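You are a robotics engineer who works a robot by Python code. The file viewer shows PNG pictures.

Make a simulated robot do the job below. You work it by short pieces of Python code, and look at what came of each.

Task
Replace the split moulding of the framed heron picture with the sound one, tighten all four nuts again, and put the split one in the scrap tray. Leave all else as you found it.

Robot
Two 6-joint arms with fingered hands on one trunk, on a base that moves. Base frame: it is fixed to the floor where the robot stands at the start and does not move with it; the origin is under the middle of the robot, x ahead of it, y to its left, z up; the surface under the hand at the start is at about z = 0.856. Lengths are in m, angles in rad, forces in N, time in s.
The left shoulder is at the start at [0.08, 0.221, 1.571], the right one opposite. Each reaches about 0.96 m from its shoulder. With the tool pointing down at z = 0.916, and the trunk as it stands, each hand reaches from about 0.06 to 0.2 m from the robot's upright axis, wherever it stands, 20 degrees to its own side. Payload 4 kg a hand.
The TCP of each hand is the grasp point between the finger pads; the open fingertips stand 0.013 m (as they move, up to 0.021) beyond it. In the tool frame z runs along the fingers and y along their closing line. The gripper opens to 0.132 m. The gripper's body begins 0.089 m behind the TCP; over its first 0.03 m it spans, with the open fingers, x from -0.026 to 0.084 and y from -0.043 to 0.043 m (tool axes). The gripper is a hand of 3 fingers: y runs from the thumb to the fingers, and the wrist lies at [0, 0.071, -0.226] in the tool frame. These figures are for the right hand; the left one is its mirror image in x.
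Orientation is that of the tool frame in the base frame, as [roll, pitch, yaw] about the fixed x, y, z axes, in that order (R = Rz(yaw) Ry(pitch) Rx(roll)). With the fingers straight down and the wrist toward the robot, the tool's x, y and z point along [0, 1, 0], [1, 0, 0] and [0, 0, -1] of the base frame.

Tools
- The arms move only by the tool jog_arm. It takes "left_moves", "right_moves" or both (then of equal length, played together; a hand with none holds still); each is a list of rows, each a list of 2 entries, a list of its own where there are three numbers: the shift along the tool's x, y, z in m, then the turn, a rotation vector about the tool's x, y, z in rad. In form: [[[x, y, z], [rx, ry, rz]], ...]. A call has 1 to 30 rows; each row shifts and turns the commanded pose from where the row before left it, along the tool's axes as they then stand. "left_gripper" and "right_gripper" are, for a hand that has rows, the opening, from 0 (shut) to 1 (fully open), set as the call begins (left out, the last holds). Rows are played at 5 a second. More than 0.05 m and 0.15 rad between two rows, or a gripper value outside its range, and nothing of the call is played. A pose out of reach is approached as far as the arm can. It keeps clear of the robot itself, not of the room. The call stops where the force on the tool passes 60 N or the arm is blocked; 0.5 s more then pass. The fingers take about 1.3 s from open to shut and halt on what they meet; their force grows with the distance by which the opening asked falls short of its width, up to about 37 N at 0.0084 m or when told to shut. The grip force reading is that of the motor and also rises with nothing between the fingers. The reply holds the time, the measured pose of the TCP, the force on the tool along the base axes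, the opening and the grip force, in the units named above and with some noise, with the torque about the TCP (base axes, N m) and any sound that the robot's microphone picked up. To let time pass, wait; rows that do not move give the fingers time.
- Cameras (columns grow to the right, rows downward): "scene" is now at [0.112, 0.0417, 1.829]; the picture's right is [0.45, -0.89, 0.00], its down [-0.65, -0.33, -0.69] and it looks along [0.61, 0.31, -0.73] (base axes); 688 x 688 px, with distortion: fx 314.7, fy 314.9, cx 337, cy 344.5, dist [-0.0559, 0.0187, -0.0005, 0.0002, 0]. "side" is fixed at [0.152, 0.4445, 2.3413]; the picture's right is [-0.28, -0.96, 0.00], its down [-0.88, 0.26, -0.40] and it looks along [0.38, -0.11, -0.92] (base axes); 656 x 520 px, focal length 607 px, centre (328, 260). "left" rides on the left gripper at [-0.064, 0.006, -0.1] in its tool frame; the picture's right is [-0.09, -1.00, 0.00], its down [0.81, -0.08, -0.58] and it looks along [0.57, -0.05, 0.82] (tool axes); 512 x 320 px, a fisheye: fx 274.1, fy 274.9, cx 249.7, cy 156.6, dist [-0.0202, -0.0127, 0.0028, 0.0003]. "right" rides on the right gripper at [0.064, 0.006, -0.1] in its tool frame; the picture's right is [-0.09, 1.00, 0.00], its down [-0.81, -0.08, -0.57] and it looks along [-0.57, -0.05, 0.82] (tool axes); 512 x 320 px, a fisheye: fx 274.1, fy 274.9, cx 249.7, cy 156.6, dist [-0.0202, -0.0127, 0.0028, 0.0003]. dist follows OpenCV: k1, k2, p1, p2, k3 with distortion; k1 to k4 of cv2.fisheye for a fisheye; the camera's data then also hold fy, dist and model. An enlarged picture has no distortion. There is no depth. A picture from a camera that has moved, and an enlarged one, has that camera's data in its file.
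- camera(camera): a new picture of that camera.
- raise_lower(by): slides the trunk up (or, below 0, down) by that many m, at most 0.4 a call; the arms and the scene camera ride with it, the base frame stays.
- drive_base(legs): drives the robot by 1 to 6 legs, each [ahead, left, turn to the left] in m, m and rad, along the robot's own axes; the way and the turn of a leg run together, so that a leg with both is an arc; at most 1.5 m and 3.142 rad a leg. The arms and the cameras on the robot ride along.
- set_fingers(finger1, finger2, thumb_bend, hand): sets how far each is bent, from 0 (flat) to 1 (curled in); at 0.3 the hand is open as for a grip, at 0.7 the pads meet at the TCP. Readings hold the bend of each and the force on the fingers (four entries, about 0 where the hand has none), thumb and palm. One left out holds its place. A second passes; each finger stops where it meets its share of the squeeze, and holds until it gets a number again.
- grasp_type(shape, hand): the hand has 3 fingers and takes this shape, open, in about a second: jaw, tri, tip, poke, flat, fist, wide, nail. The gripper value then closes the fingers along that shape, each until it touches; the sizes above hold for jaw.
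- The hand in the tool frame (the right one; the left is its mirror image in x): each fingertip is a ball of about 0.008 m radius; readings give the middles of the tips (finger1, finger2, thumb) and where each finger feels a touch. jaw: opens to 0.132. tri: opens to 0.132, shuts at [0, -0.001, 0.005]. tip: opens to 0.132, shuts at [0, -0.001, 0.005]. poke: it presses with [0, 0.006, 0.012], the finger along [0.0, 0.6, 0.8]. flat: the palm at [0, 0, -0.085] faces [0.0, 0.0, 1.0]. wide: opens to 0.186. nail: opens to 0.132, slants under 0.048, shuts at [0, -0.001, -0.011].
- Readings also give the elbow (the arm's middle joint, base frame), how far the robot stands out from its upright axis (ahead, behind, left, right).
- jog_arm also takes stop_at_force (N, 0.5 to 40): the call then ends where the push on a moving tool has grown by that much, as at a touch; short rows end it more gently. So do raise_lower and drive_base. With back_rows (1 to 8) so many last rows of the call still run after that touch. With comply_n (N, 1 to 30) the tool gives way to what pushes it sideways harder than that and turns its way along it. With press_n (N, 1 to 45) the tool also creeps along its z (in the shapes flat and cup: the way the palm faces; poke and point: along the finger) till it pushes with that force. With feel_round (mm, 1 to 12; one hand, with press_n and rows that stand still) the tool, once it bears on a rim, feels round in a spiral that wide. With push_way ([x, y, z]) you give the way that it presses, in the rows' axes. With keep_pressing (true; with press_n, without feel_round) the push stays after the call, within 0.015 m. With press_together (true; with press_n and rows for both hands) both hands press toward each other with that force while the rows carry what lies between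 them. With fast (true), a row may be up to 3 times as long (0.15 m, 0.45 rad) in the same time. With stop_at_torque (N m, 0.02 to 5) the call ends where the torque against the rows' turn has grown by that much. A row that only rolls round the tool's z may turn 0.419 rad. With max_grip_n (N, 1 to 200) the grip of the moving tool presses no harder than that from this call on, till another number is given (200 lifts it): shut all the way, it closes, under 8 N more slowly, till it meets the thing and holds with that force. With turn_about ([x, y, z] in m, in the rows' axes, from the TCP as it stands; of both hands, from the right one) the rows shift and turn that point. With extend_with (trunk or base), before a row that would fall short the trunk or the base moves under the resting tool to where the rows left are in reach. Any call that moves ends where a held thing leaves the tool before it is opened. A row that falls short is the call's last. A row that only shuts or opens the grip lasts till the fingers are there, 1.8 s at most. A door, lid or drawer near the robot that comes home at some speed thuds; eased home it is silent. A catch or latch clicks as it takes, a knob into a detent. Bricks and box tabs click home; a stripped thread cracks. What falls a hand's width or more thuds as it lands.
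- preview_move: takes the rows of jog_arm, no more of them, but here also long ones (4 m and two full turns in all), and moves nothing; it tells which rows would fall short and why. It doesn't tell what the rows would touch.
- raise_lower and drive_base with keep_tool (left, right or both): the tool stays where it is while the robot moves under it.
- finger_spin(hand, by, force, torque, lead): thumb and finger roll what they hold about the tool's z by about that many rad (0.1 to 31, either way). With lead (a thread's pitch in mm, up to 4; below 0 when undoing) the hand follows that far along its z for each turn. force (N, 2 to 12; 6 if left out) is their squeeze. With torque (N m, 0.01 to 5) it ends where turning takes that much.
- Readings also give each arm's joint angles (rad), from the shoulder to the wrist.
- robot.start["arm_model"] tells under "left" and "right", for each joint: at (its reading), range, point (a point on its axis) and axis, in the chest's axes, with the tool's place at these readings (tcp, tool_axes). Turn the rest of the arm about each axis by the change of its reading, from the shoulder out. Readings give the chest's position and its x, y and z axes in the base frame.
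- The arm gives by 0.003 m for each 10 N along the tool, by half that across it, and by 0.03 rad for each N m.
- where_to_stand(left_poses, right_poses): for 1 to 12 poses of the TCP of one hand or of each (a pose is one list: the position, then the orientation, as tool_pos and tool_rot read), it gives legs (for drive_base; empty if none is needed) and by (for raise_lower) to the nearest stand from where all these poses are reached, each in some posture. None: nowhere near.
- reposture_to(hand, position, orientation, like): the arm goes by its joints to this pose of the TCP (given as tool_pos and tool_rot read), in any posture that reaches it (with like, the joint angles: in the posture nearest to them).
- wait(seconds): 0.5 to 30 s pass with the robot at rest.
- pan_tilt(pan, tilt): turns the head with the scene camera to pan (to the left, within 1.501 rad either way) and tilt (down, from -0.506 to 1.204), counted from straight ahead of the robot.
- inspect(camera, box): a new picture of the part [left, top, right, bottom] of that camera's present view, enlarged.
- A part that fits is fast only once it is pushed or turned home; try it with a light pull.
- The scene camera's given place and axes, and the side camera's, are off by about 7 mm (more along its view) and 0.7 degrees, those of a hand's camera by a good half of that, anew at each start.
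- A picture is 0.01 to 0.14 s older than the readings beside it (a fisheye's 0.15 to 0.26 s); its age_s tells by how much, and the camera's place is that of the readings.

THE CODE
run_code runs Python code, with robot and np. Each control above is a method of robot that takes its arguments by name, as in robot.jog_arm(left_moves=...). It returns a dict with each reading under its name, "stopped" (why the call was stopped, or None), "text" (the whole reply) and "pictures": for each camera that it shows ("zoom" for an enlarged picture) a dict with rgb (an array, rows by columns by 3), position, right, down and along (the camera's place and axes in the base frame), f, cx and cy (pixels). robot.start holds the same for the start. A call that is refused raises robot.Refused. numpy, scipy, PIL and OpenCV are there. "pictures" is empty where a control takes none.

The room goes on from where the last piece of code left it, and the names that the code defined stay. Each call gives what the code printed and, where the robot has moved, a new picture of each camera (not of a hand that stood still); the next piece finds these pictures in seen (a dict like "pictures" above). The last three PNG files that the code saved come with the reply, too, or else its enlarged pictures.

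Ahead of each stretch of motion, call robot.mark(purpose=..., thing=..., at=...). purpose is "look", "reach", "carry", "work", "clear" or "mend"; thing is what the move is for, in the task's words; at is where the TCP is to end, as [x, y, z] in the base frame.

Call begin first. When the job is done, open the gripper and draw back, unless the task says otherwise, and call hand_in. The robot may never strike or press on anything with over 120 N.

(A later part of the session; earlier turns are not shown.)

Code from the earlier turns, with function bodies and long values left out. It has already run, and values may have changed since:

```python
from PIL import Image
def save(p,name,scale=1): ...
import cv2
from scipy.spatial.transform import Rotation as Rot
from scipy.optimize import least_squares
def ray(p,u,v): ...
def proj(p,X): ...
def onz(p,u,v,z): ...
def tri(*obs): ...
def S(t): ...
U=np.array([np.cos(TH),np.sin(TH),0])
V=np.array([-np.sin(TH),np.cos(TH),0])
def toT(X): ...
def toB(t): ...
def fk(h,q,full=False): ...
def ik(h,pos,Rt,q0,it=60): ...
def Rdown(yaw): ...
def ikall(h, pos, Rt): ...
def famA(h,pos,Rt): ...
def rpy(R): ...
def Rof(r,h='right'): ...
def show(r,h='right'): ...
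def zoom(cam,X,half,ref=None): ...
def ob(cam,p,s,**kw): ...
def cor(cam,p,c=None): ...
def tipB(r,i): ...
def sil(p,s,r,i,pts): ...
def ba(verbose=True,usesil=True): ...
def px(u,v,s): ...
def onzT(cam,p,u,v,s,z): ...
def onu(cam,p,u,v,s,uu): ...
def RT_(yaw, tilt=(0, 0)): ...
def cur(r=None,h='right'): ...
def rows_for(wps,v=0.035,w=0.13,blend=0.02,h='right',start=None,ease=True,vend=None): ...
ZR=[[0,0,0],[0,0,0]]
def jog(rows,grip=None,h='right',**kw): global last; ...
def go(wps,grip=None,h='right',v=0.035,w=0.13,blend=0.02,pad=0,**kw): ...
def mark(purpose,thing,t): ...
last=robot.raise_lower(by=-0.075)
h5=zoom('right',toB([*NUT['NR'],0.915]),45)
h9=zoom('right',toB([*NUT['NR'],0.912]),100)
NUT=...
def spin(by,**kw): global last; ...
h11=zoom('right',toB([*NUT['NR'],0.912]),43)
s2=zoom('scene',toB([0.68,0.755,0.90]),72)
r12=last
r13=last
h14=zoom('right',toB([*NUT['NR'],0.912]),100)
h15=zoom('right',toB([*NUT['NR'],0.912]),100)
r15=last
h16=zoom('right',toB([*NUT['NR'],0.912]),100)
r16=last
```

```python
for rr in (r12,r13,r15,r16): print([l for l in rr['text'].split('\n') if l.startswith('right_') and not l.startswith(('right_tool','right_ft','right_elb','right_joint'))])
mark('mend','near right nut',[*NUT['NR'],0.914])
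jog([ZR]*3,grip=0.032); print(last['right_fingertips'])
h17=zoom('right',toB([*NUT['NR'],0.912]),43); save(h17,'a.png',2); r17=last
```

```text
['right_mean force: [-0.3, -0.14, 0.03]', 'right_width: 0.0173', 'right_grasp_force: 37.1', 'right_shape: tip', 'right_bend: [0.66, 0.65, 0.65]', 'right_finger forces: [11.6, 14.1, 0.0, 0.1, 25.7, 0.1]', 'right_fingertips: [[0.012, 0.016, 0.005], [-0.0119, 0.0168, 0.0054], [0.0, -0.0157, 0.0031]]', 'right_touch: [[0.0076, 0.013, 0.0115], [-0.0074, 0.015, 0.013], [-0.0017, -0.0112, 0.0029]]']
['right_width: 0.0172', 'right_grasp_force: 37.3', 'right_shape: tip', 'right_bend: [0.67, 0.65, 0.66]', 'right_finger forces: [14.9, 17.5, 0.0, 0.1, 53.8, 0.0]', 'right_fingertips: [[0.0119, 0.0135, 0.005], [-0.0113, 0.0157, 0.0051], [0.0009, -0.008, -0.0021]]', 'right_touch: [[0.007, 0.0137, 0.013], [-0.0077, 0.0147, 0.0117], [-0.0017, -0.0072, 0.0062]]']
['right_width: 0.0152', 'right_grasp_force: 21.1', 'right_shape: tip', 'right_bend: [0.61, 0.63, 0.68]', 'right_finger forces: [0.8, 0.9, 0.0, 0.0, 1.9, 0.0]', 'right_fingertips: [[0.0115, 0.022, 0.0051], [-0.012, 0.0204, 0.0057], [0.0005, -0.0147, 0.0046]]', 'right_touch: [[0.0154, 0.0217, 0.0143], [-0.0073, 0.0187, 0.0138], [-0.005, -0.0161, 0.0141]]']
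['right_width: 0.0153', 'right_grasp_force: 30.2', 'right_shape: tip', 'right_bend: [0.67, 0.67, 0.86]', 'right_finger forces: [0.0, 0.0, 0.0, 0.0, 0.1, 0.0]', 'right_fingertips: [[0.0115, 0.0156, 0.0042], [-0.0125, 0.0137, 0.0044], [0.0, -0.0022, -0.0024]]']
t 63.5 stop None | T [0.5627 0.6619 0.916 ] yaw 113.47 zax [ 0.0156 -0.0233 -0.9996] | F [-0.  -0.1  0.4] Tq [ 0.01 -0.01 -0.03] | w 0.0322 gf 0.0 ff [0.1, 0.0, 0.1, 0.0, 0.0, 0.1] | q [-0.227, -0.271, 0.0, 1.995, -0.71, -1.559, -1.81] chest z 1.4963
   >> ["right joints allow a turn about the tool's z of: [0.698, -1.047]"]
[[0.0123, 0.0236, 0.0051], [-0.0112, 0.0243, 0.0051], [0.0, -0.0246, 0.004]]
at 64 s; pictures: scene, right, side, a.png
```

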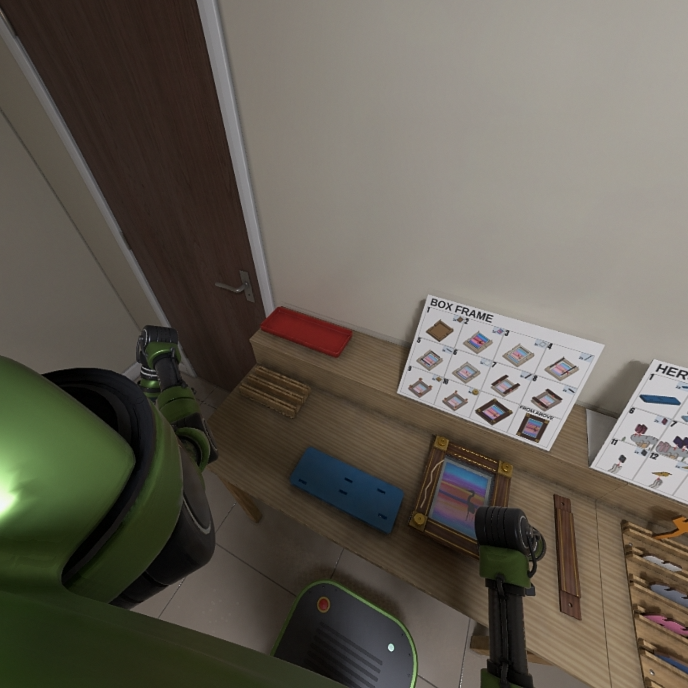

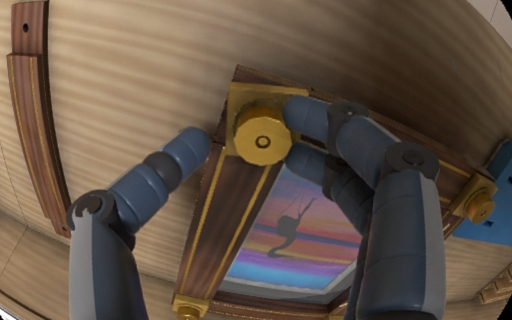

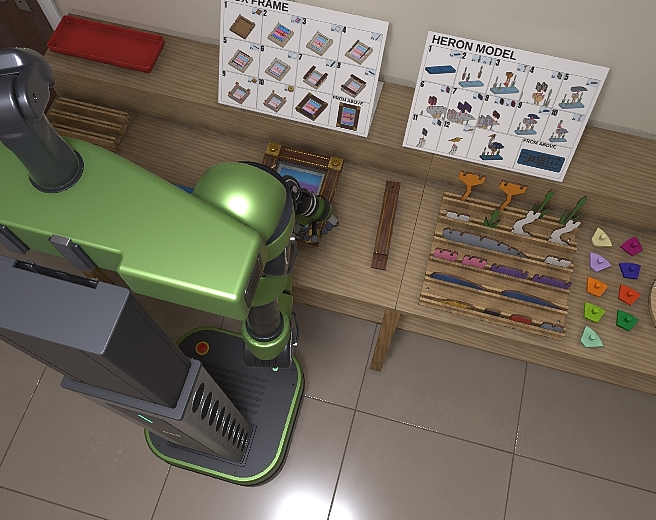

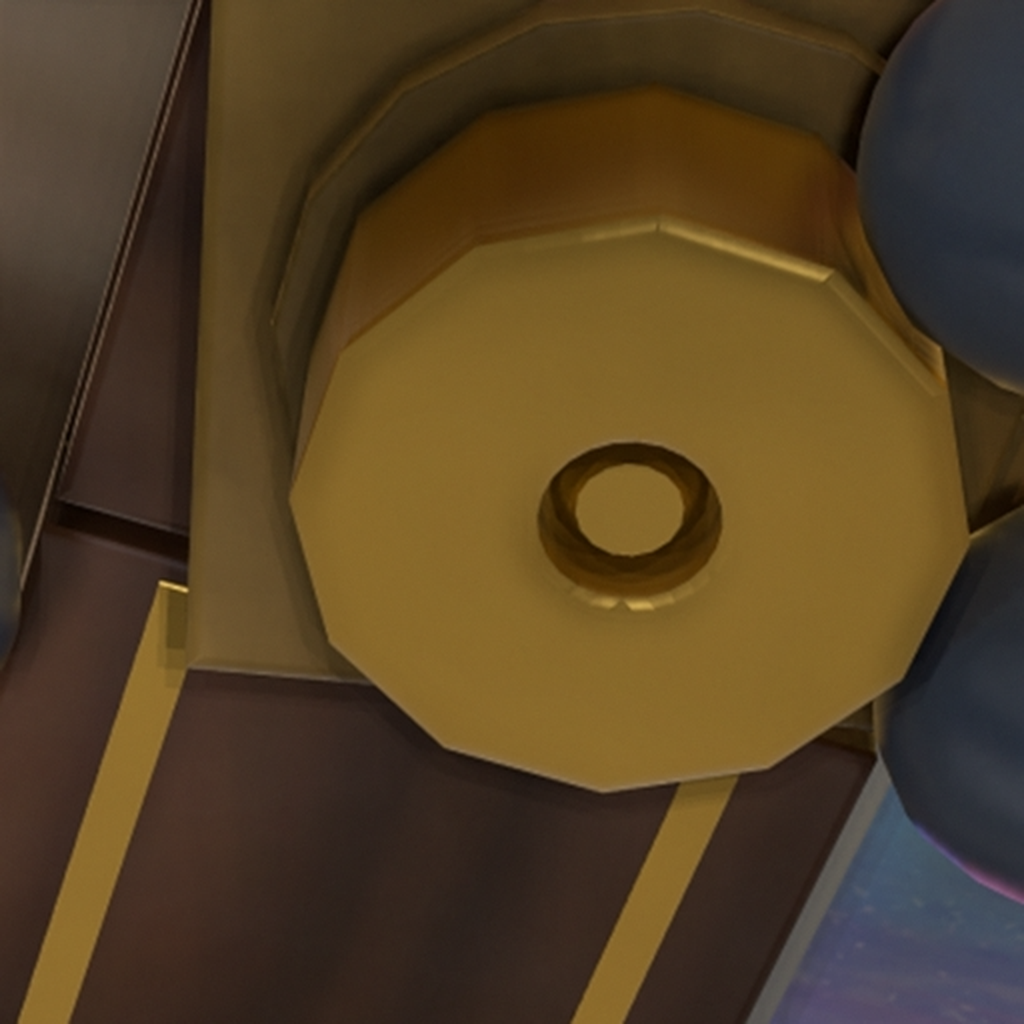

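```python
def nutang(p,s,pts,z=0.915):
    W=np.array([onzT('right',p,*uv,s,z) for uv in pts])[:,:2]
    def f(x):
        a=np.arctan2(W[:,1]-x[1],W[:,0]-x[0]); k=np.round((a-x[3])/(np.pi/6))
        return (W-x[:2]-x[2]*np.stack([np.cos(x[3]+k*np.pi/6),np.sin(x[3]+k*np.pi/6)],1)).ravel()
    c=W.mean(0); a0=np.arctan2(*(W[0]-c)[::-1])
    so=least_squares(f,[*c,0.0123,a0]); return so.x[:3],round(np.degrees(so.x[3])%30,1),round(float(np.abs(so.fun).max()),4)
print('h5',nutang(h5,2,[(302,318),(423,273),(550,293),(652,371),(694,484),(675,602),(592,689),(470,726),(350,706),(249,637),(202,525),(219,410)]))
print('h9',nutang(h9,2,[(409,439),(476,421),(546,429),(603,471),(628,531),(616,591),(570,632),(504,646),(437,636),(383,602),(357,546),(364,485)]))
print('h11',nutang(h11,2,[(285,339),(446,280),(624,307),(765,404),(825,545),(797,690),(685,801),(529,850),(364,829),(230,742),(160,598)]))
print('h14',nutang(h14,1.5,[(350,319),(402,316),(450,330),(483,367),(490,415),(470,455),(427,483),(376,487),(328,472),(295,436),(283,391),(305,346)]))
print('h15',nutang(h15,1.5,[(335,330),(386,324),(435,337),(470,371),(481,418),(462,458),(422,486),(372,492),(323,478),(289,444)]))
print('h17',nutang(h17,2,[(478,243),(660,225),(828,276),(940,392),(970,540),(902,678),(770,768),(604,792),(443,747),(328,641),(289,497),(340,351)]))
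s3=zoom('scene',toB([0.68,0.755,0.90]),72); save(s3,'b.png',1.5)
print({k:(proj(cor('scene',s3),toB([*v,0.9153]))[0]+.5)*1.5 for k,v in NUT.items()})
```

```text
h5 (array([0.5626, 0.6632, 0.0125]), np.float64(29.9), 0.0003)
h9 (array([0.5621, 0.6636, 0.0126]), np.float64(28.9), 0.0005)
h11 (array([0.5626, 0.6635, 0.0123]), np.float64(1.0), 0.0004)
h14 (array([0.5614, 0.6645, 0.0123]), np.float64(27.1), 0.0005)
h15 (array([0.5626, 0.6635, 0.0125]), np.float64(0.5), 0.0005)
h17 (array([0.5584, 0.6673, 0.0124]), np.float64(14.8), 0.0003)
{'NR': array([760.7338, 957.2194]), 'FR': array([827.9972, 331.2893]), 'NL': array([222.099 , 689.4567]), 'FL': array([370.9317, 144.4063])}
at 64 s; pictures: b.png
```

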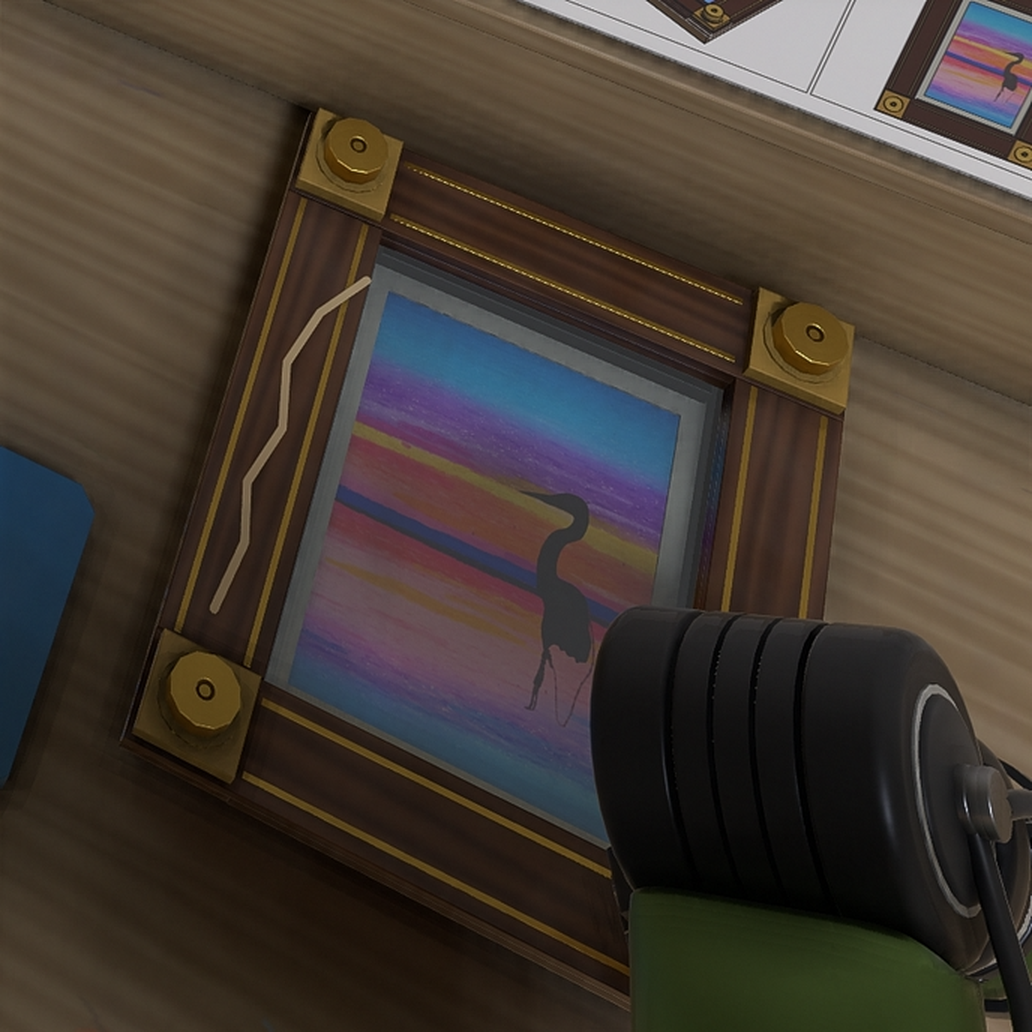

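```python
def depth(p,s,c,uv,z=0.915):
    o,d=ray(cor('right',p),*px(*uv,s)); o=toT(o); d=toT(d)
    t=((c[:2]-o[:2])@d[:2])/(d[:2]@d[:2]); Xs=o+t*d
    return round((z-Xs[2])*1000,2),round(np.linalg.norm(Xs[:2]-c[:2])*1000,2)
def cen(p,s,pts): return nutang(p,s,pts)[0]
print(depth(h5,2,cen(h5,2,[(302,318),(423,273),(550,293),(652,371),(694,484),(675,602),(592,689),(470,726),(350,706),(249,637),(202,525),(219,410)]),(448,499)))
print(depth(h11,2,cen(h11,2,[(285,339),(446,280),(624,307),(765,404),(825,545),(797,690),(685,801),(529,850),(364,829),(230,742),(160,598)]),(490.5,567)))
print(depth(h17,2,cen(h17,2,[(478,243),(660,225),(828,276),(940,392),(970,540),(902,678),(770,768),(604,792),(443,747),(328,641),(289,497),(340,351)]),(630,509)))
for k,uv in {'FL':(358,145),'FR':(815,333),'NL':(206,689)}.items(): print(k,onzT('scene',s3,*uv,1.5,0.9153))
for k,uv in {'FL':(371,143),'FR':(827,330),'NL':(220,688)}.items(): print(k,onzT('scene',s2,*uv,1.5,0.9153))
def crop(p,s,c,n=130,k=5):
    u,v=int(c[0]/s),int(c[1]/s); a=p['rgb'][v-n//2:v+n//2,u-n//2:u+n//2]
    return cv2.resize(a,None,fx=k,fy=k,interpolation=cv2.INTER_CUBIC)
Image.fromarray(np.hstack([crop(h5,2,(449,506),110,4),crop(h11,2,(490,580),110,4),crop(h17,2,(630,520),110,4)])).save('a.png')
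```

```text
(np.float64(1.13), np.float64(0.02))
(np.float64(0.85), np.float64(0.02))
(np.float64(0.84), np.float64(0.06))
FL [0.789  0.8483 0.9153]
FR [0.7887 0.6682 0.9153]
NL [0.5596 0.8488 0.9153]
FL [0.7923 0.8435 0.9153]
FR [0.792  0.664  0.9153]
NL [0.562  0.8444 0.9153]
at 64 s; pictures: a.png
```

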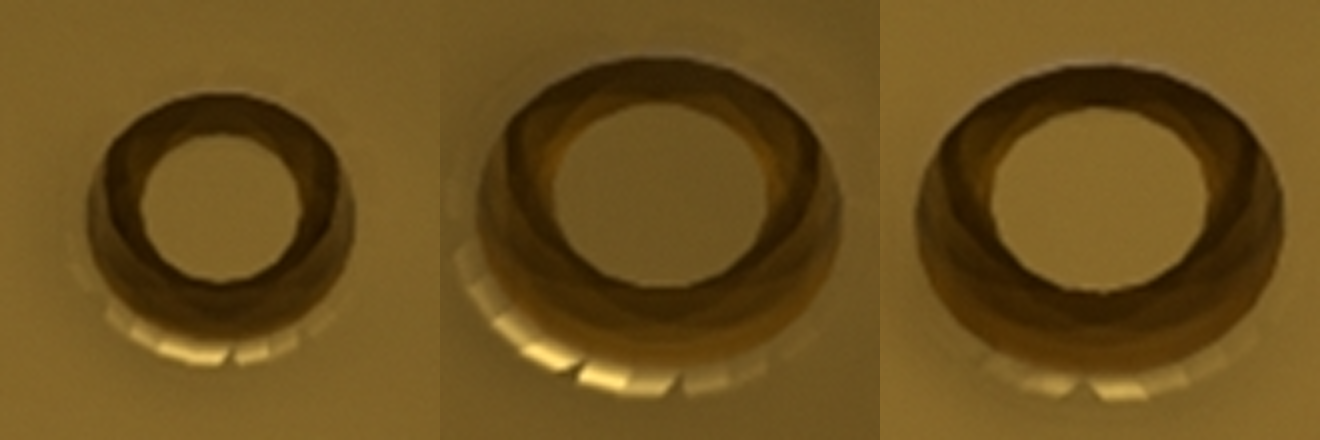

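```python
pv=robot.preview_move(right_moves=[ZR]); print(pv['text'])
pv=robot.preview_move(right_moves=[[[0,0,0],[0,0,-0.3]]]*5); print(pv['text'])
pv=robot.preview_move(right_moves=[[[-1.0,0,0],[0,0,0]]]); print(pv['text'])
print(last['text'])
```

```text
every row is in reach
right fingertips at the last pose, as now bent (base frame): [[0.816, 0.3, 0.908], [0.839, 0.296, 0.908], [0.821, 0.249, 0.909]]
right hand would fall short: row 4, 5 (row 4: joint 6 at its end (1 is at the shoulder); short by 0.001 m and 0.157 rad; another posture of the arm reaches the last pose; with extend_with the robot looks for a place from which the rows are in reach)
right fingertips at the last pose, as now bent (base frame): [[0.798, 0.267, 0.908], [0.803, 0.291, 0.908], [0.849, 0.269, 0.909]]
right hand would fall short: row 1 (row 1: the arm is stretched; short by 0.653 m and 0.0 rad; no clear posture reaches the last pose from here; with extend_with the robot looks for a place from which the rows are in reach)
right fingertips at the last pose, as now bent (base frame): [[1.807, 0.167, 0.91], [1.83, 0.164, 0.91], [1.812, 0.117, 0.911]]
clock: 63.5
left_tool_pos: [1.2677, 1.1002, 0.9626]
left_tool_rot: [-3.139, 0.003, 1.02]
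left_ft_force: [-0.5, -0.5, -1.1]
left_mean force: [-0.14, -0.17, 0.41]
left_ft_torque: [-0.03, -0.02, 0.01]
left_width: 0.1317
left_grasp_force: 0.1
left_shape: jaw
left_bend: [0.3, 0.3, 0.3]
left_finger forces: [0.0, 0.0, 0.0, 0.0, 0.1, 0.0]
left_fingertips: [[-0.012, 0.0736, 0.0048], [0.0121, 0.0733, 0.0048], [-0.0002, -0.075, 0.004]]
left_joint angles: [0.99, 0.585, 0.0, 1.058, -0.628, -1.99, -1.15]
left_elbow: [1.0149, 0.9172, 1.205]
right_tool_pos: [0.8247, 0.2732, 0.916]
right_tool_rot: [-3.114, 0.005, 3.005]
right_ft_force: [-0.1, -0.1, 0.4]
right_mean force: [-0.28, 1.45, 1.83]
right_ft_torque: [0.0, -0.01, -0.03]
right_width: 0.0322
right_grasp_force: 0.0
right_shape: tip
right_bend: [0.6, 0.6, 0.61]
right_finger forces: [0.1, 0.0, 0.1, 0.0, 0.0, 0.1]
right_fingertips: [[0.0123, 0.0236, 0.0051], [-0.0112, 0.0243, 0.0051], [0.0, -0.0246, 0.004]]
right_joint angles: [-0.227, -0.271, 0.0, 1.995, -0.71, -1.559, -1.81]
right_elbow: [0.5066, 0.4606, 1.1251]
right joints allow a turn about the tool's z of: [0.698, -1.047]
trunk travel left (down, up): [-0.749, 0.091]
robot x, y, heading: [0.6143, 0.6685, -0.552]
stands out: [0.465, 0.29, 0.762, 0.305]
chest position: [0.6177, 0.6707, 1.4963]
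chest axes: [[0.8513, -0.5246, -0.0015], [0.5246, 0.8513, -0.0013], [0.002, 0.0003, 1.0]]
head pan, tilt: [0.464, 0.81]
at 64 s; pictures: scene, side
```

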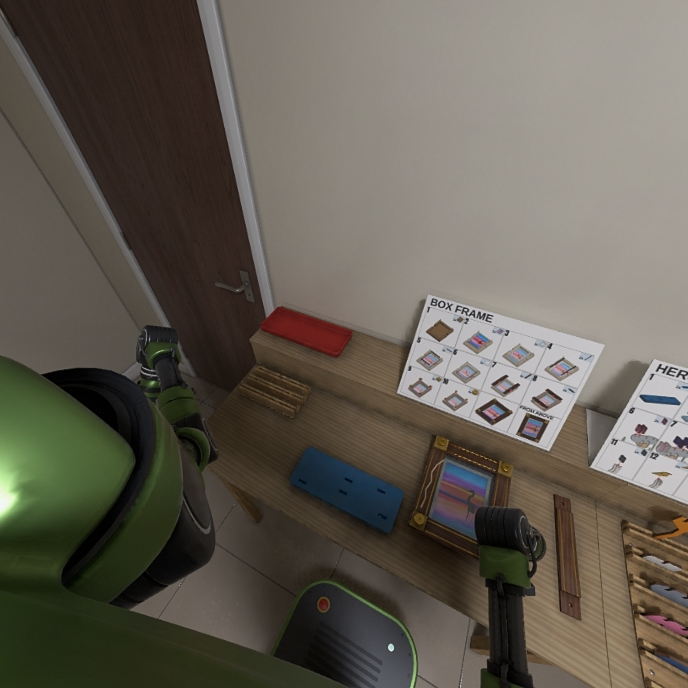

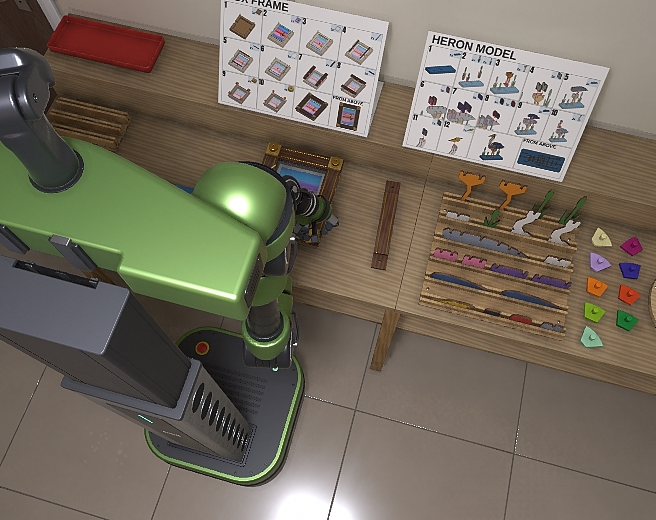

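```python
import re, time, ast
def pvtips(rows,h='right'):
    t=robot.preview_move(**{h+'_moves':rows})['text']
    m=re.search(h+r' fingertips at the last pose.*?: (\[\[.*\]\])',t); return np.array(ast.literal_eval(m.group(1)))
def cmdpose(h='right'):
    p0,R0=cur(h=h); tips=np.array(last[h+'_fingertips'])
    S=[([0.6003,0,0],[0,0,0]),([-0.5996,0.0004,0.0003],[0,0,3.14159]),([0.0003,0.6,0.0006],[3.14159,0,0]),([0.0007,-0.5997,0.0002],[0,3.14159,0])]
    Y=[pvtips([[list(a),list(b)]],h) for a,b in S]
    def f(x):
        R=R0@Rot.from_rotvec(x[3:6]).as_matrix(); T=tips+x[6:].reshape(3,3); out=[]
        for (a,b),y in zip(S,Y): out.append((x[:3]+(R@(np.array(a)[:,None]+Rot.from_rotvec(b).as_matrix()@T.T)).T-y).ravel())
        return np.r_[np.concatenate(out),0.2*x[6:]]
    so=least_squares(f,np.r_[p0,np.zeros(12)])
    return so.x[:3],R0@Rot.from_rotvec(so.x[3:6]).as_matrix(),np.abs(so.fun).max()
t0=time.time(); c=cmdpose(); print(time.time()-t0,toT(c[0]),toT(c[1][:,2]),np.degrees(np.arctan2(c[1][:,1]@V,c[1][:,1]@U)),c[2]); show(last)
```

```text
1.6551640033721924 [0.5617 0.6625 0.9124] [ 0.0025 -0.0004 -1.    ] 113.66733049028349 0.0004703896804607588
t 63.5 stop None | T [0.5627 0.6619 0.916 ] yaw 113.47 zax [ 0.0156 -0.0233 -0.9996] | F [-0.  -0.1  0.4] Tq [ 0.01 -0.01 -0.03] | w 0.0322 gf 0.0 ff [0.1, 0.0, 0.1, 0.0, 0.0, 0.1] | q [-0.227, -0.271, 0.0, 1.995, -0.71, -1.559, -1.81] chest z 1.4963
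at 64 s; pictures: scene, side
```

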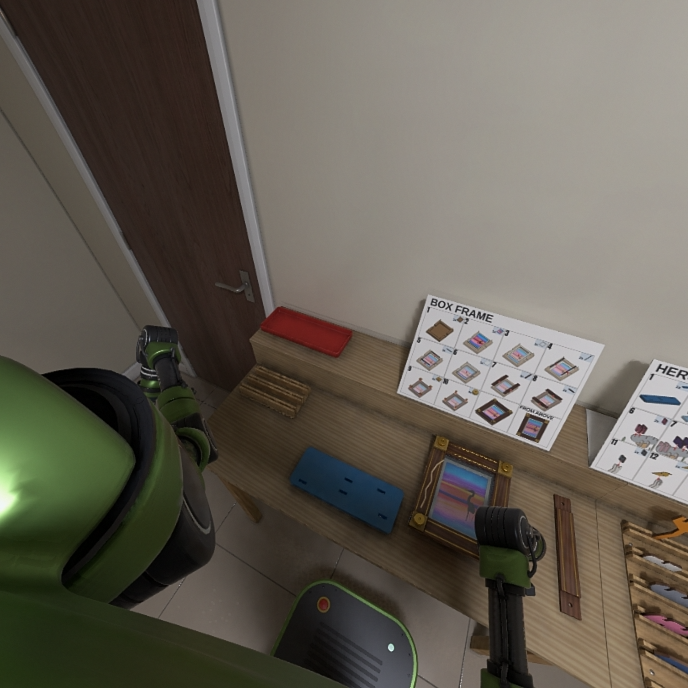

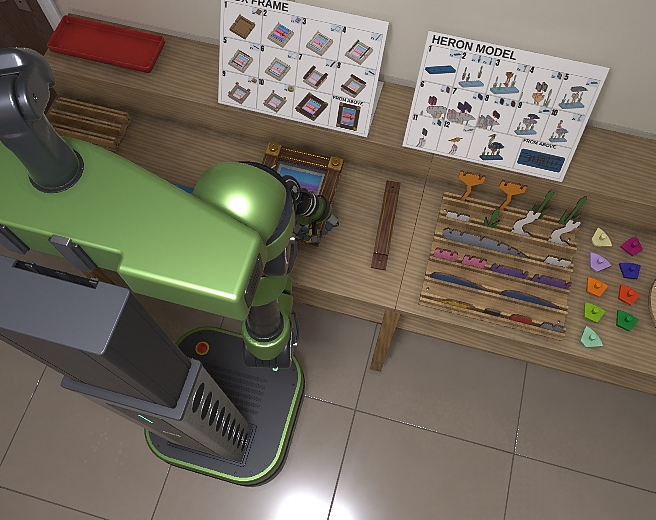

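```python
CMD={'right':(c[0],c[1]),'left':None}
def getcmd(h='right'):
    if CMD[h] is None: CMD[h]=cmdpose(h)[:2]
    return CMD[h]
def touchline(r,h='right'): return r.get(h+'_touch')
def jog(rows,grip=None,h='right',quiet=False,**kw):
    global last
    a={h+'_moves':rows}
    if grip is not None: a[h+'_gripper']=float(min(1,max(0,grip/0.132)))
    old=CMD[h]
    last=robot.jog_arm(**a,**kw)
    extra=[l for l in last['text'].split('\n') if not l.startswith(('left_','right_','clock','trunk tr','robot x','stands','chest','head','right joints allow','left joints allow'))]
    if old is not None and not last['stopped'] and not extra and not (set(kw)&{'press_n','comply_n','feel_round','turn_about','extend_with'}):
        p,R=old
        for s,w in rows: p=p+R@np.array(s); R=R@Rot.from_rotvec(w).as_matrix()
        CMD[h]=(p,R)
    else: CMD[h]=None
    if not quiet or extra or last['stopped']:
        show(last,h)
        if touchline(last,h): print('   tips',last[h+'_fingertips'],'touch',touchline(last,h))
        if extra: print('   >>',extra)
    return last
def go(wps,grip=None,h='right',v=0.035,w=0.13,blend=0.02,pad=0,pre=0,**kw):
    return jog([ZR]*pre+rows_for(wps,v,w,blend,h,start=getcmd(h))+[ZR]*pad,grip,h,**kw)
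def spin(by,**kw):
    global last
    last=robot.finger_spin(hand='right',by=by,**kw); CMD['right']=None; show(last)
    print('   >>',[l for l in last['text'].split('\n') if not l.startswith(('left_','right_','clock','trunk tr','robot x','stands','chest','head'))],last['right_fingertips'])
    return last
NUT={'NR':np.array([0.5590,0.6680]),'FR':np.array([0.7887,0.6682]),'NL':np.array([0.5593,0.8483]),'FL':np.array([0.7888,0.8483])}
mark('work','near right nut',[*NUT['NR'],0.916])
go([([*NUT['NR'],0.9158],88)],grip=0.034,pad=1)
jog([ZR],grip=0.0,max_grip_n=10)
h18=zoom('right',toB([*NUT['NR'],0.912]),100); save(h18,'a.png',1.5); r18=last
go([([*NUT['NR'],0.9158],133)],w=0.13,pad=2)
h19=zoom('right',toB([*NUT['NR'],0.912]),100); save(h19,'b.png',1.5); r19=last
```

```text
t 65.1 stop None | T [0.5592 0.6698 0.9155] yaw 87.92 zax [ 0.0009 -0.0016 -1.    ] | F [-0.   1.2 -0.1] Tq [-0.03  0.01 -0.04] | w 0.033 gf 0.2 ff [0.0, 0.0, 0.0, 0.1, 0.0, 0.1] | q [-0.225, -0.187, 0.0, 1.929, -0.709, -1.862, -1.485] chest z 1.4963
t 66.5 stop None | T [0.5601 0.6688 0.9175] yaw 88.03 zax [ 0.0009 -0.0016 -1.    ] | F [5.  0.  7.2] Tq [-0.11 -0.1   0.1 ] | w 0.0106 gf 9.9 ff [3.1, 0.1, 0.0, 0.1, 1.0, 0.1] | q [-0.223, -0.185, 0.0, 1.932, -0.709, -1.864, -1.489] chest z 1.4961
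   tips [[0.0121, 0.0197, 0.0064], [-0.0121, 0.011, 0.0053], [-0.0005, -0.0119, 0.0043]] touch [[0.0082, 0.0193, 0.0138], None, [0.001, -0.0066, 0.004]]
t 68.8 stop None | T [0.5621 0.6699 0.9183] yaw 132.74 zax [ 0.0018 -0.0005 -1.    ] | F [5.2 7.1 7. ] Tq [-0.01 -0.05 -0.14] | w 0.0089 gf 9.7 ff [7.6, 9.3, 0.0, 0.1, 12.2, 0.0] | q [-0.195, -0.325, 0.0, 2.053, -0.593, -1.351, -2.105] chest z 1.4965
   tips [[0.0114, 0.0188, 0.0068], [-0.0128, 0.0053, 0.0026], [-0.0003, -0.0043, 0.0001]] touch [[0.0083, 0.0185, 0.0112], [-0.0079, 0.0088, 0.0087], [0.0007, -0.0039, 0.0064]]
at 69 s; pictures: scene, right, side, a.png, b.png
```

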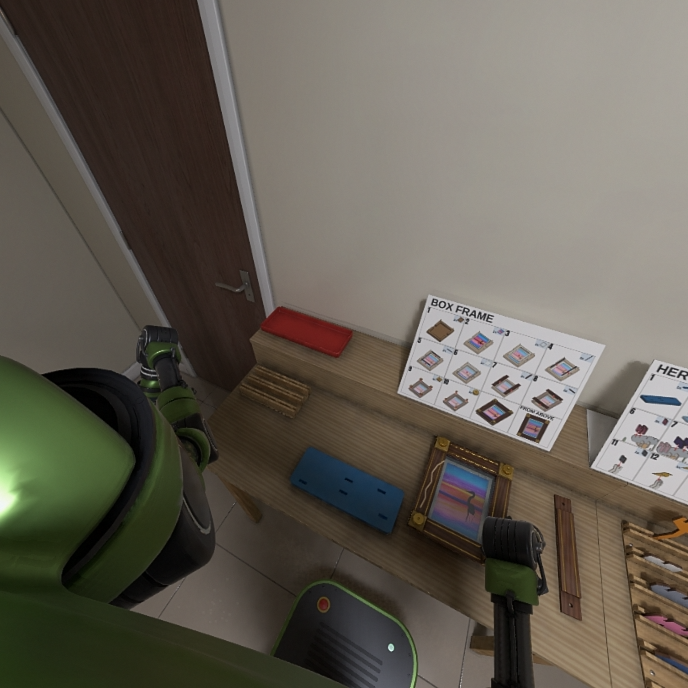

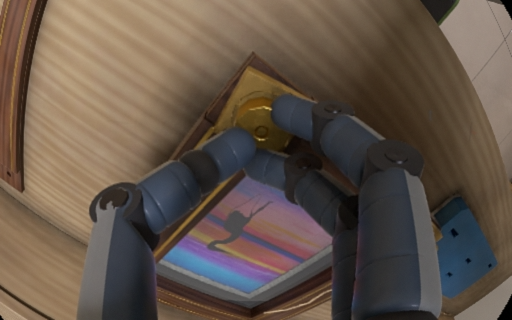

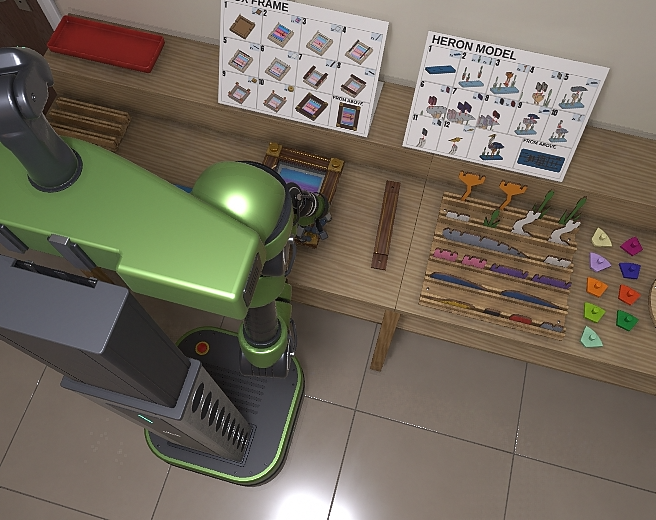

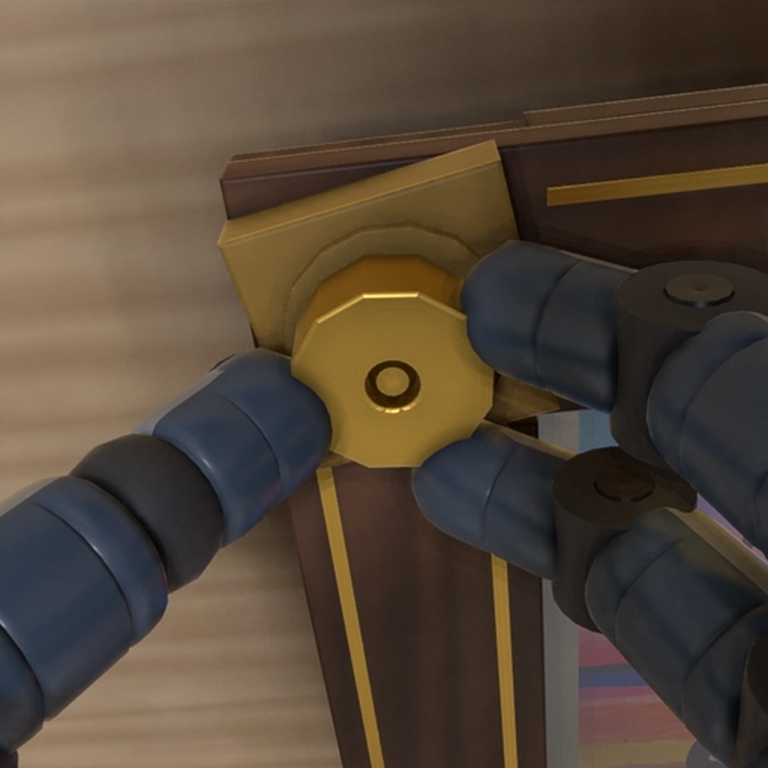

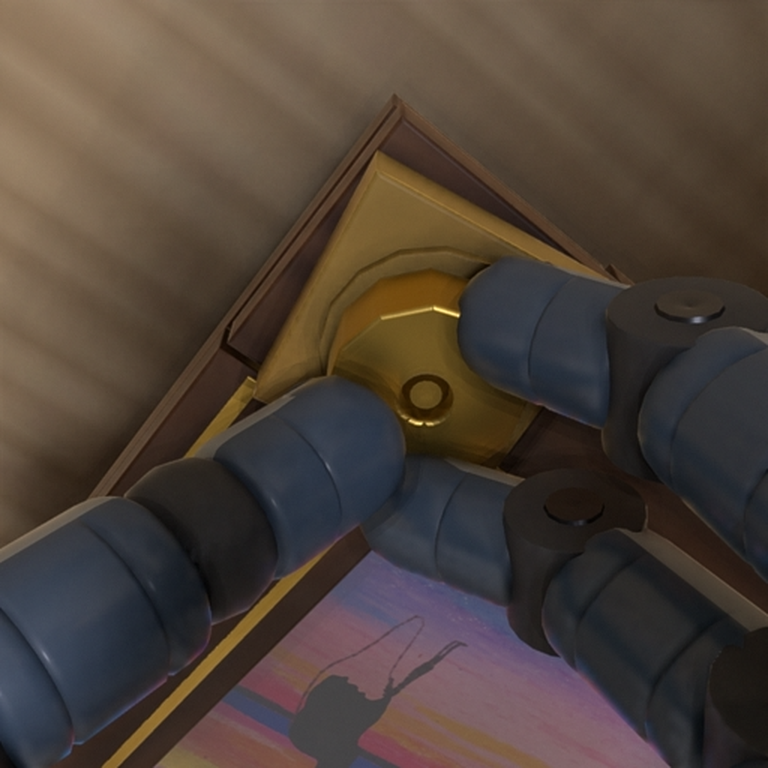

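```python
print('h18',nutang(h18,1.5,[(319,321),(363,296),(416,294),(459,317),(487,417),(411,467),(368,467),(292,358)]))
mark('mend','near right nut',[*NUT['NR'],0.925])
go([([*NUT['NR'],0.927],120)],grip=0.040,pre=2,pad=2)
h20=zoom('right',toB([*NUT['NR'],0.912]),43); save(h20,'a.png',1.5); r20=last
s4=zoom('scene',toB([0.68,0.755,0.90]),72); save(s4,'b.png',1.2)
```

```text
h18 (array([0.5559, 0.6698, 0.0126]), np.float64(7.1), 0.0011)
t 72.2 stop None | T [0.5594 0.668  0.9285] yaw 119.95 zax [ 0.004 -0.003 -1.   ] | F [-0.7 -0.3  0.2] Tq [-0.   -0.04  0.02] | w 0.0406 gf 0.0 ff [0.1, 0.0, 0.0, 0.1, 0.0, 0.0] | q [-0.218, -0.293, 0.0, 2.053, -0.661, -1.518, -1.927] chest z 1.4958
at 72 s; pictures: scene, right, side, a.png, b.png
```

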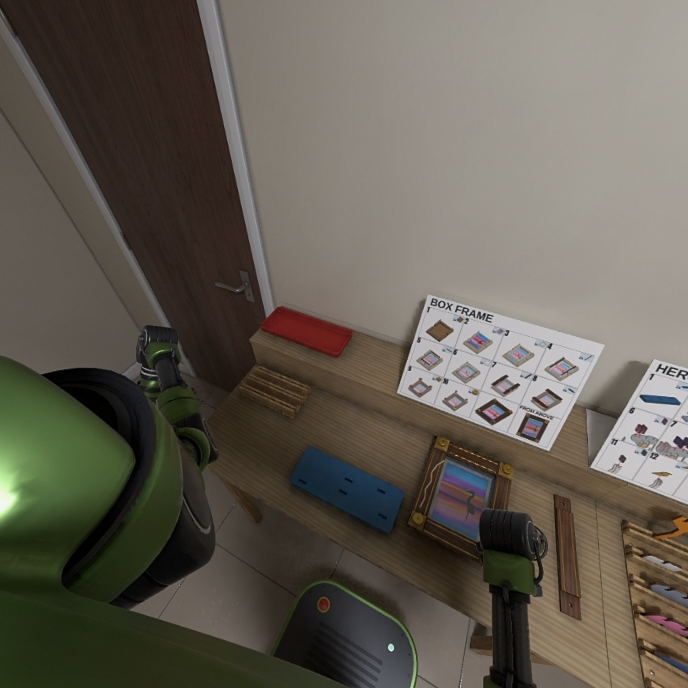

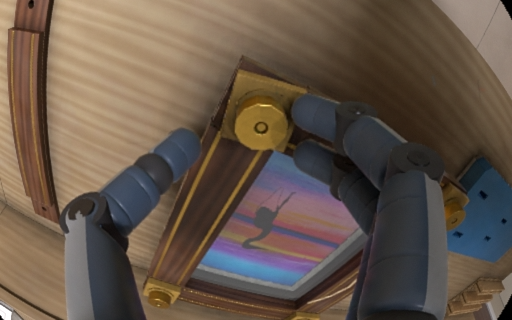

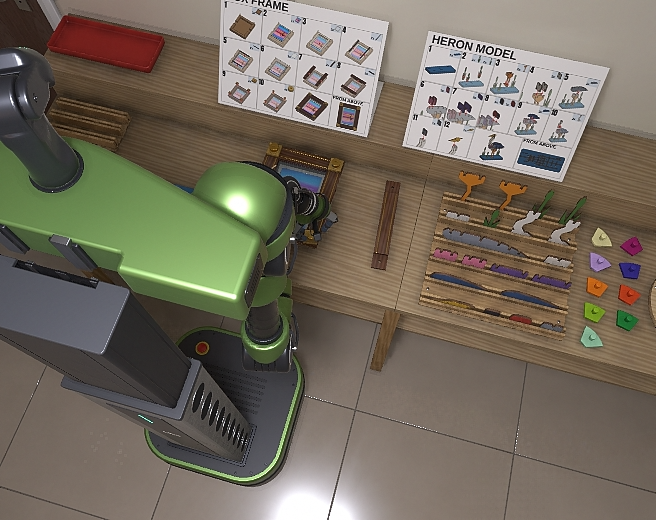

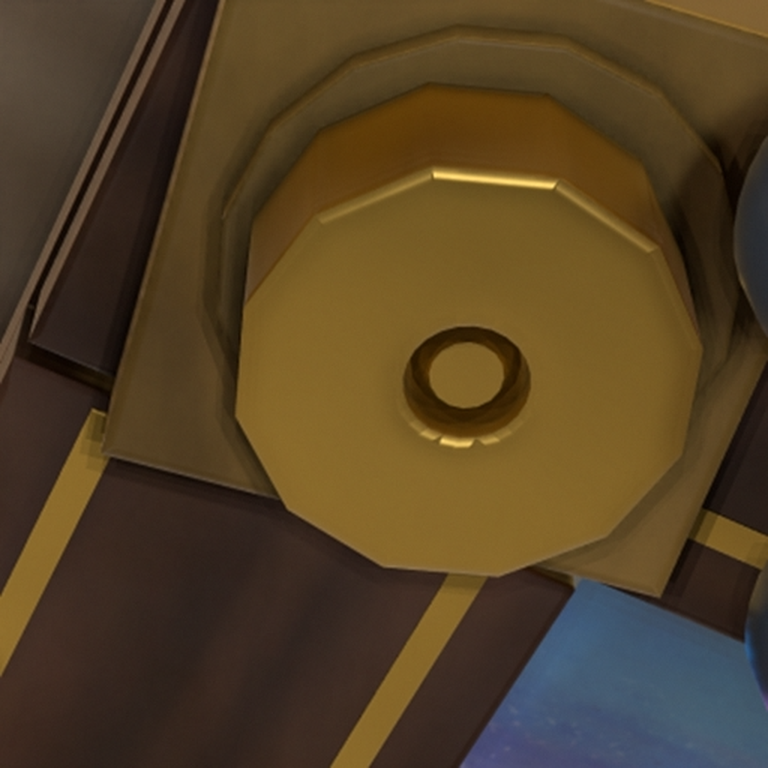

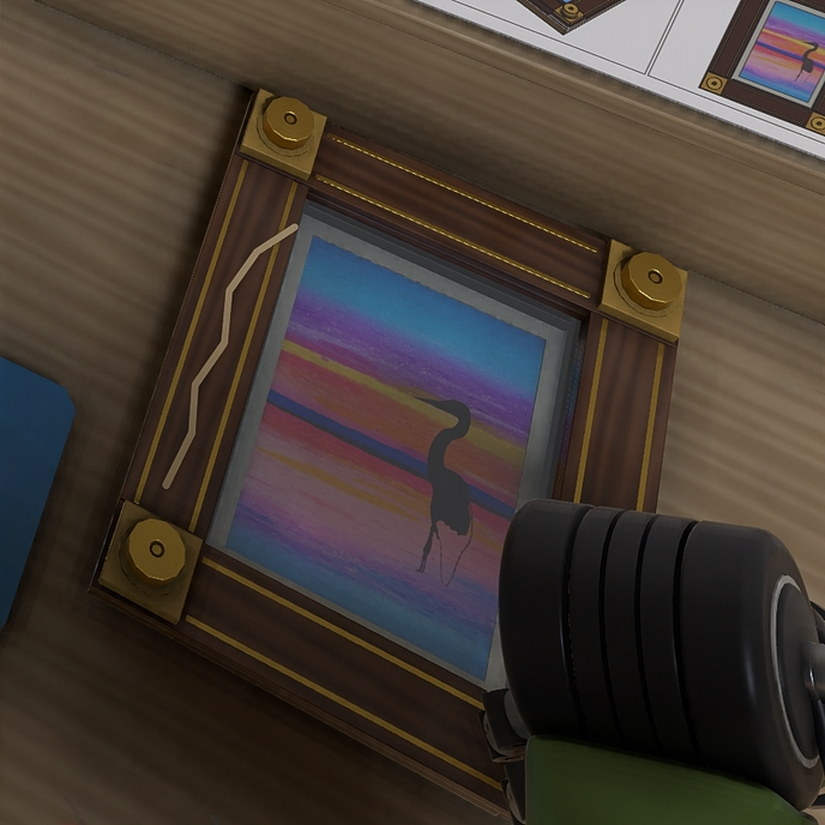

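```python
v20=[(322,221),(433,175),(557,184),(657,249),(703,351),(685,457),(610,536),(497,575),(380,564),(285,507),(236,413),(245,307)]
a=nutang(h20,1.5,v20); print(a,depth(h20,1.5,a[0],(466,375)))
for k,uv in {'FL':(290,118),'FR':(655,276),'NL':(157,549)}.items(): print(k,onzT('scene',s4,*uv,1.2,0.9153))
mark('reach','near right nut',[*NUT['NR'],0.91])
last=robot.grasp_type(shape='nail',hand='right'); print(last['right_fingertips'],last['right_width'])
jog([ZR],grip=0.034); print(last['right_fingertips'],last['right_bend'])
h21=zoom('right',cur()[0],110); save(h21,'a.png',1.8); r21=last
```

```text
(array([0.5545, 0.6711, 0.0125]), np.float64(3.7), 0.0003) (np.float64(0.99), np.float64(0.04))
FL [0.7888 0.8463 0.9153]
FR [0.7844 0.6664 0.9153]
NL [0.559  0.8521 0.9153]
[[0.0123, 0.072, 0.0065], [-0.0119, 0.0729, 0.0052], [-0.0002, -0.073, 0.0052]] 0.1311
t 75.2 stop None | T [0.5593 0.6681 0.9283] yaw 119.95 zax [ 0.004 -0.003 -1.   ] | F [-0.2  0.3  0.8] Tq [0.06 0.02 0.  ] | w 0.0343 gf 0.2 ff [0.0, 0.1, 0.1, 0.0, 0.0, 0.0] | q [-0.218, -0.293, 0.0, 2.053, -0.661, -1.518, -1.929] chest z 1.4958
[[0.0118, 0.0254, -0.0108], [-0.0122, 0.0256, -0.0117], [0.0, -0.0255, -0.0116]] [0.65, 0.64, 0.48]
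at 75 s; pictures: scene, right, side, a.png
```

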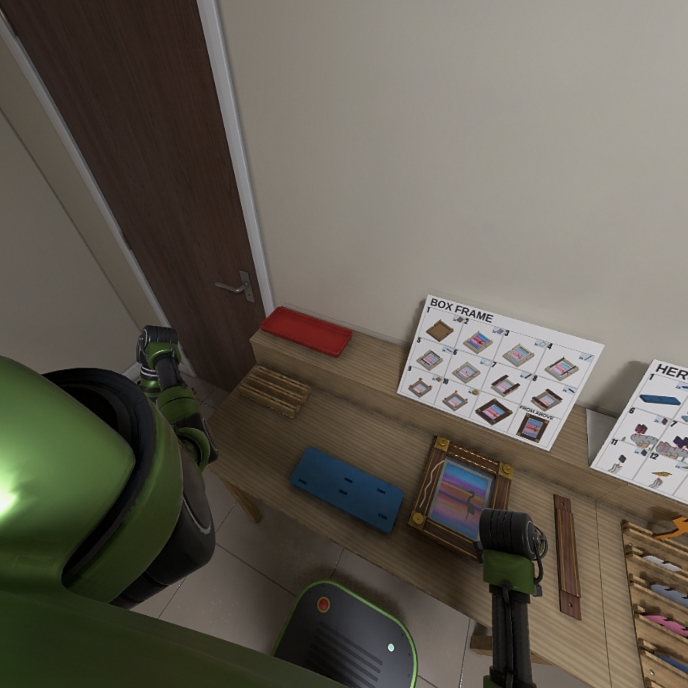

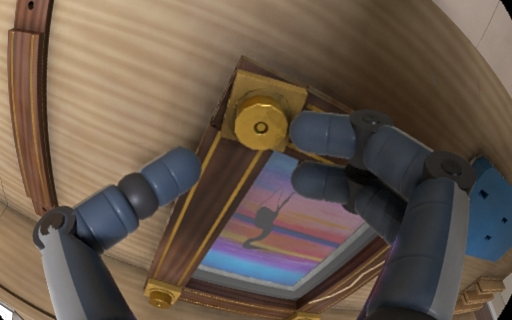

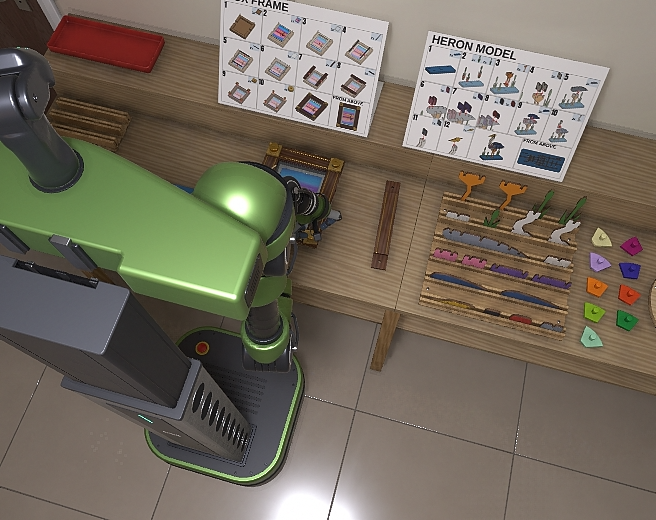

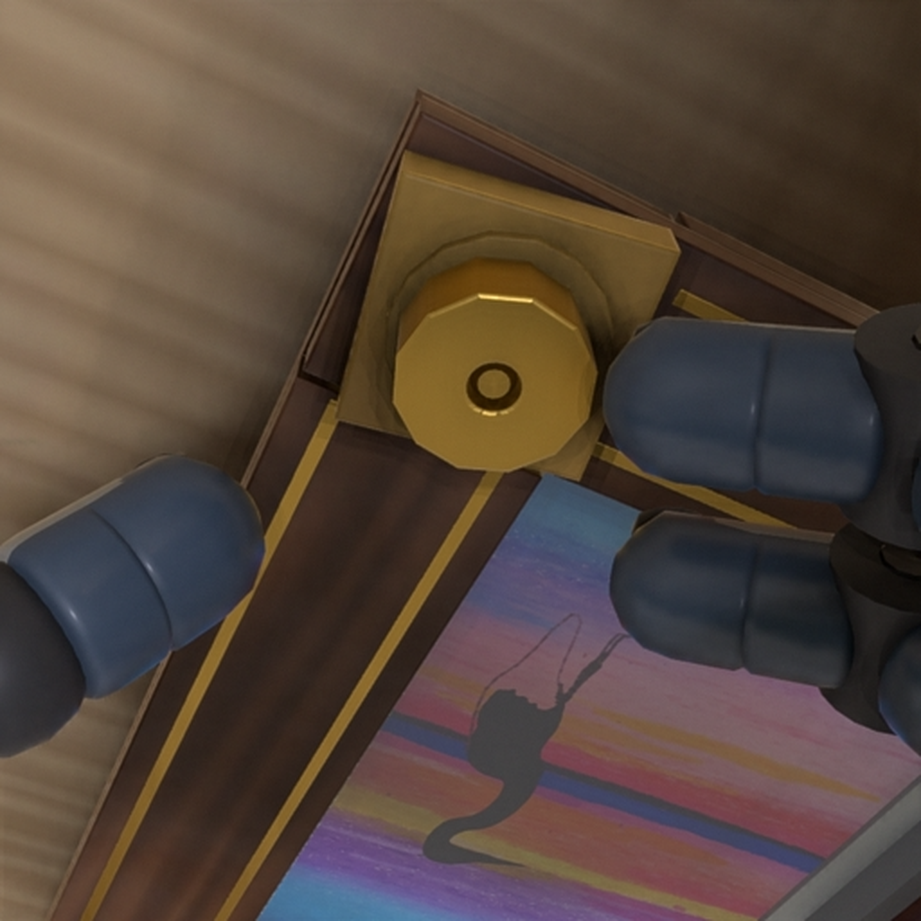

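```python
def ontool(p,r,u,v,s,x):
    o,d=ray(cor('right',p),*px(u,v,s)); P0,R0=cur(r); o=R0.T@(o-P0); d=R0.T@d; return o+d*(x-o[0])/d[0]
def height(p,s,top,bot,z):
    T=onzT('right',p,*top,s,z); o,d=ray(cor('right',p),*px(*bot,s)); o=toT(o); d=toT(d)
    t=((T[:2]-o[:2])@d[:2])/(d[:2]@d[:2]); return z-(o+t*d)[2]
print('nut h',height(h5,2,(423,270),(425,190),0.9156),height(h11,2,(446,275),(456,146),0.9156),height(h20,1.5,(433,171),(430,84),0.9156))
print('boss h',height(h11,2,(556,82),(556,65),0.904),'plate h',height(h14,1.5,(244,208),(246,186),0.9025))
print('h18 cap',ontool(h18,r18,699,290,1.5,0.022),r18['right_fingertips'][0]); print('h15 cap',ontool(h15,r15,712,267,1.5,0.022),r15['right_fingertips'][0])
f21=robot.camera(camera='right')['pictures']['right']
print('nail cap',ontool(f21,r21,370,119,1,0.022),'knuckle',ontool(f21,r21,449,163,1,0.023),'thumb knuckle',ontool(f21,r21,52,222,1,0.011),r21['right_fingertips'][0])
a=zoom('right',tipB(r21,1),43); b=zoom('right',tipB(r21,2),43)
Image.fromarray(np.hstack([b['rgb'],a['rgb']])).save('a.png')
d2=zoom('side',cur()[0],55); save(d2,'b.png',1.5)
```

```text
nut h 0.011856791286600221 0.011072119932414526 0.011423364118717583
boss h 0.0016526733372311808 plate h 0.006652057710799797
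h18 cap [ 0.022   0.0327 -0.0146] [0.0121, 0.0197, 0.0064]
h15 cap [ 0.022   0.0363 -0.0173] [0.0115, 0.022, 0.0051]
nail cap [ 0.022   0.0433 -0.0198] knuckle [ 0.023   0.0582 -0.0493] thumb knuckle [ 0.011  -0.0683 -0.0515] [0.0118, 0.0254, -0.0108]
at 75 s; pictures: a.png, b.png
```

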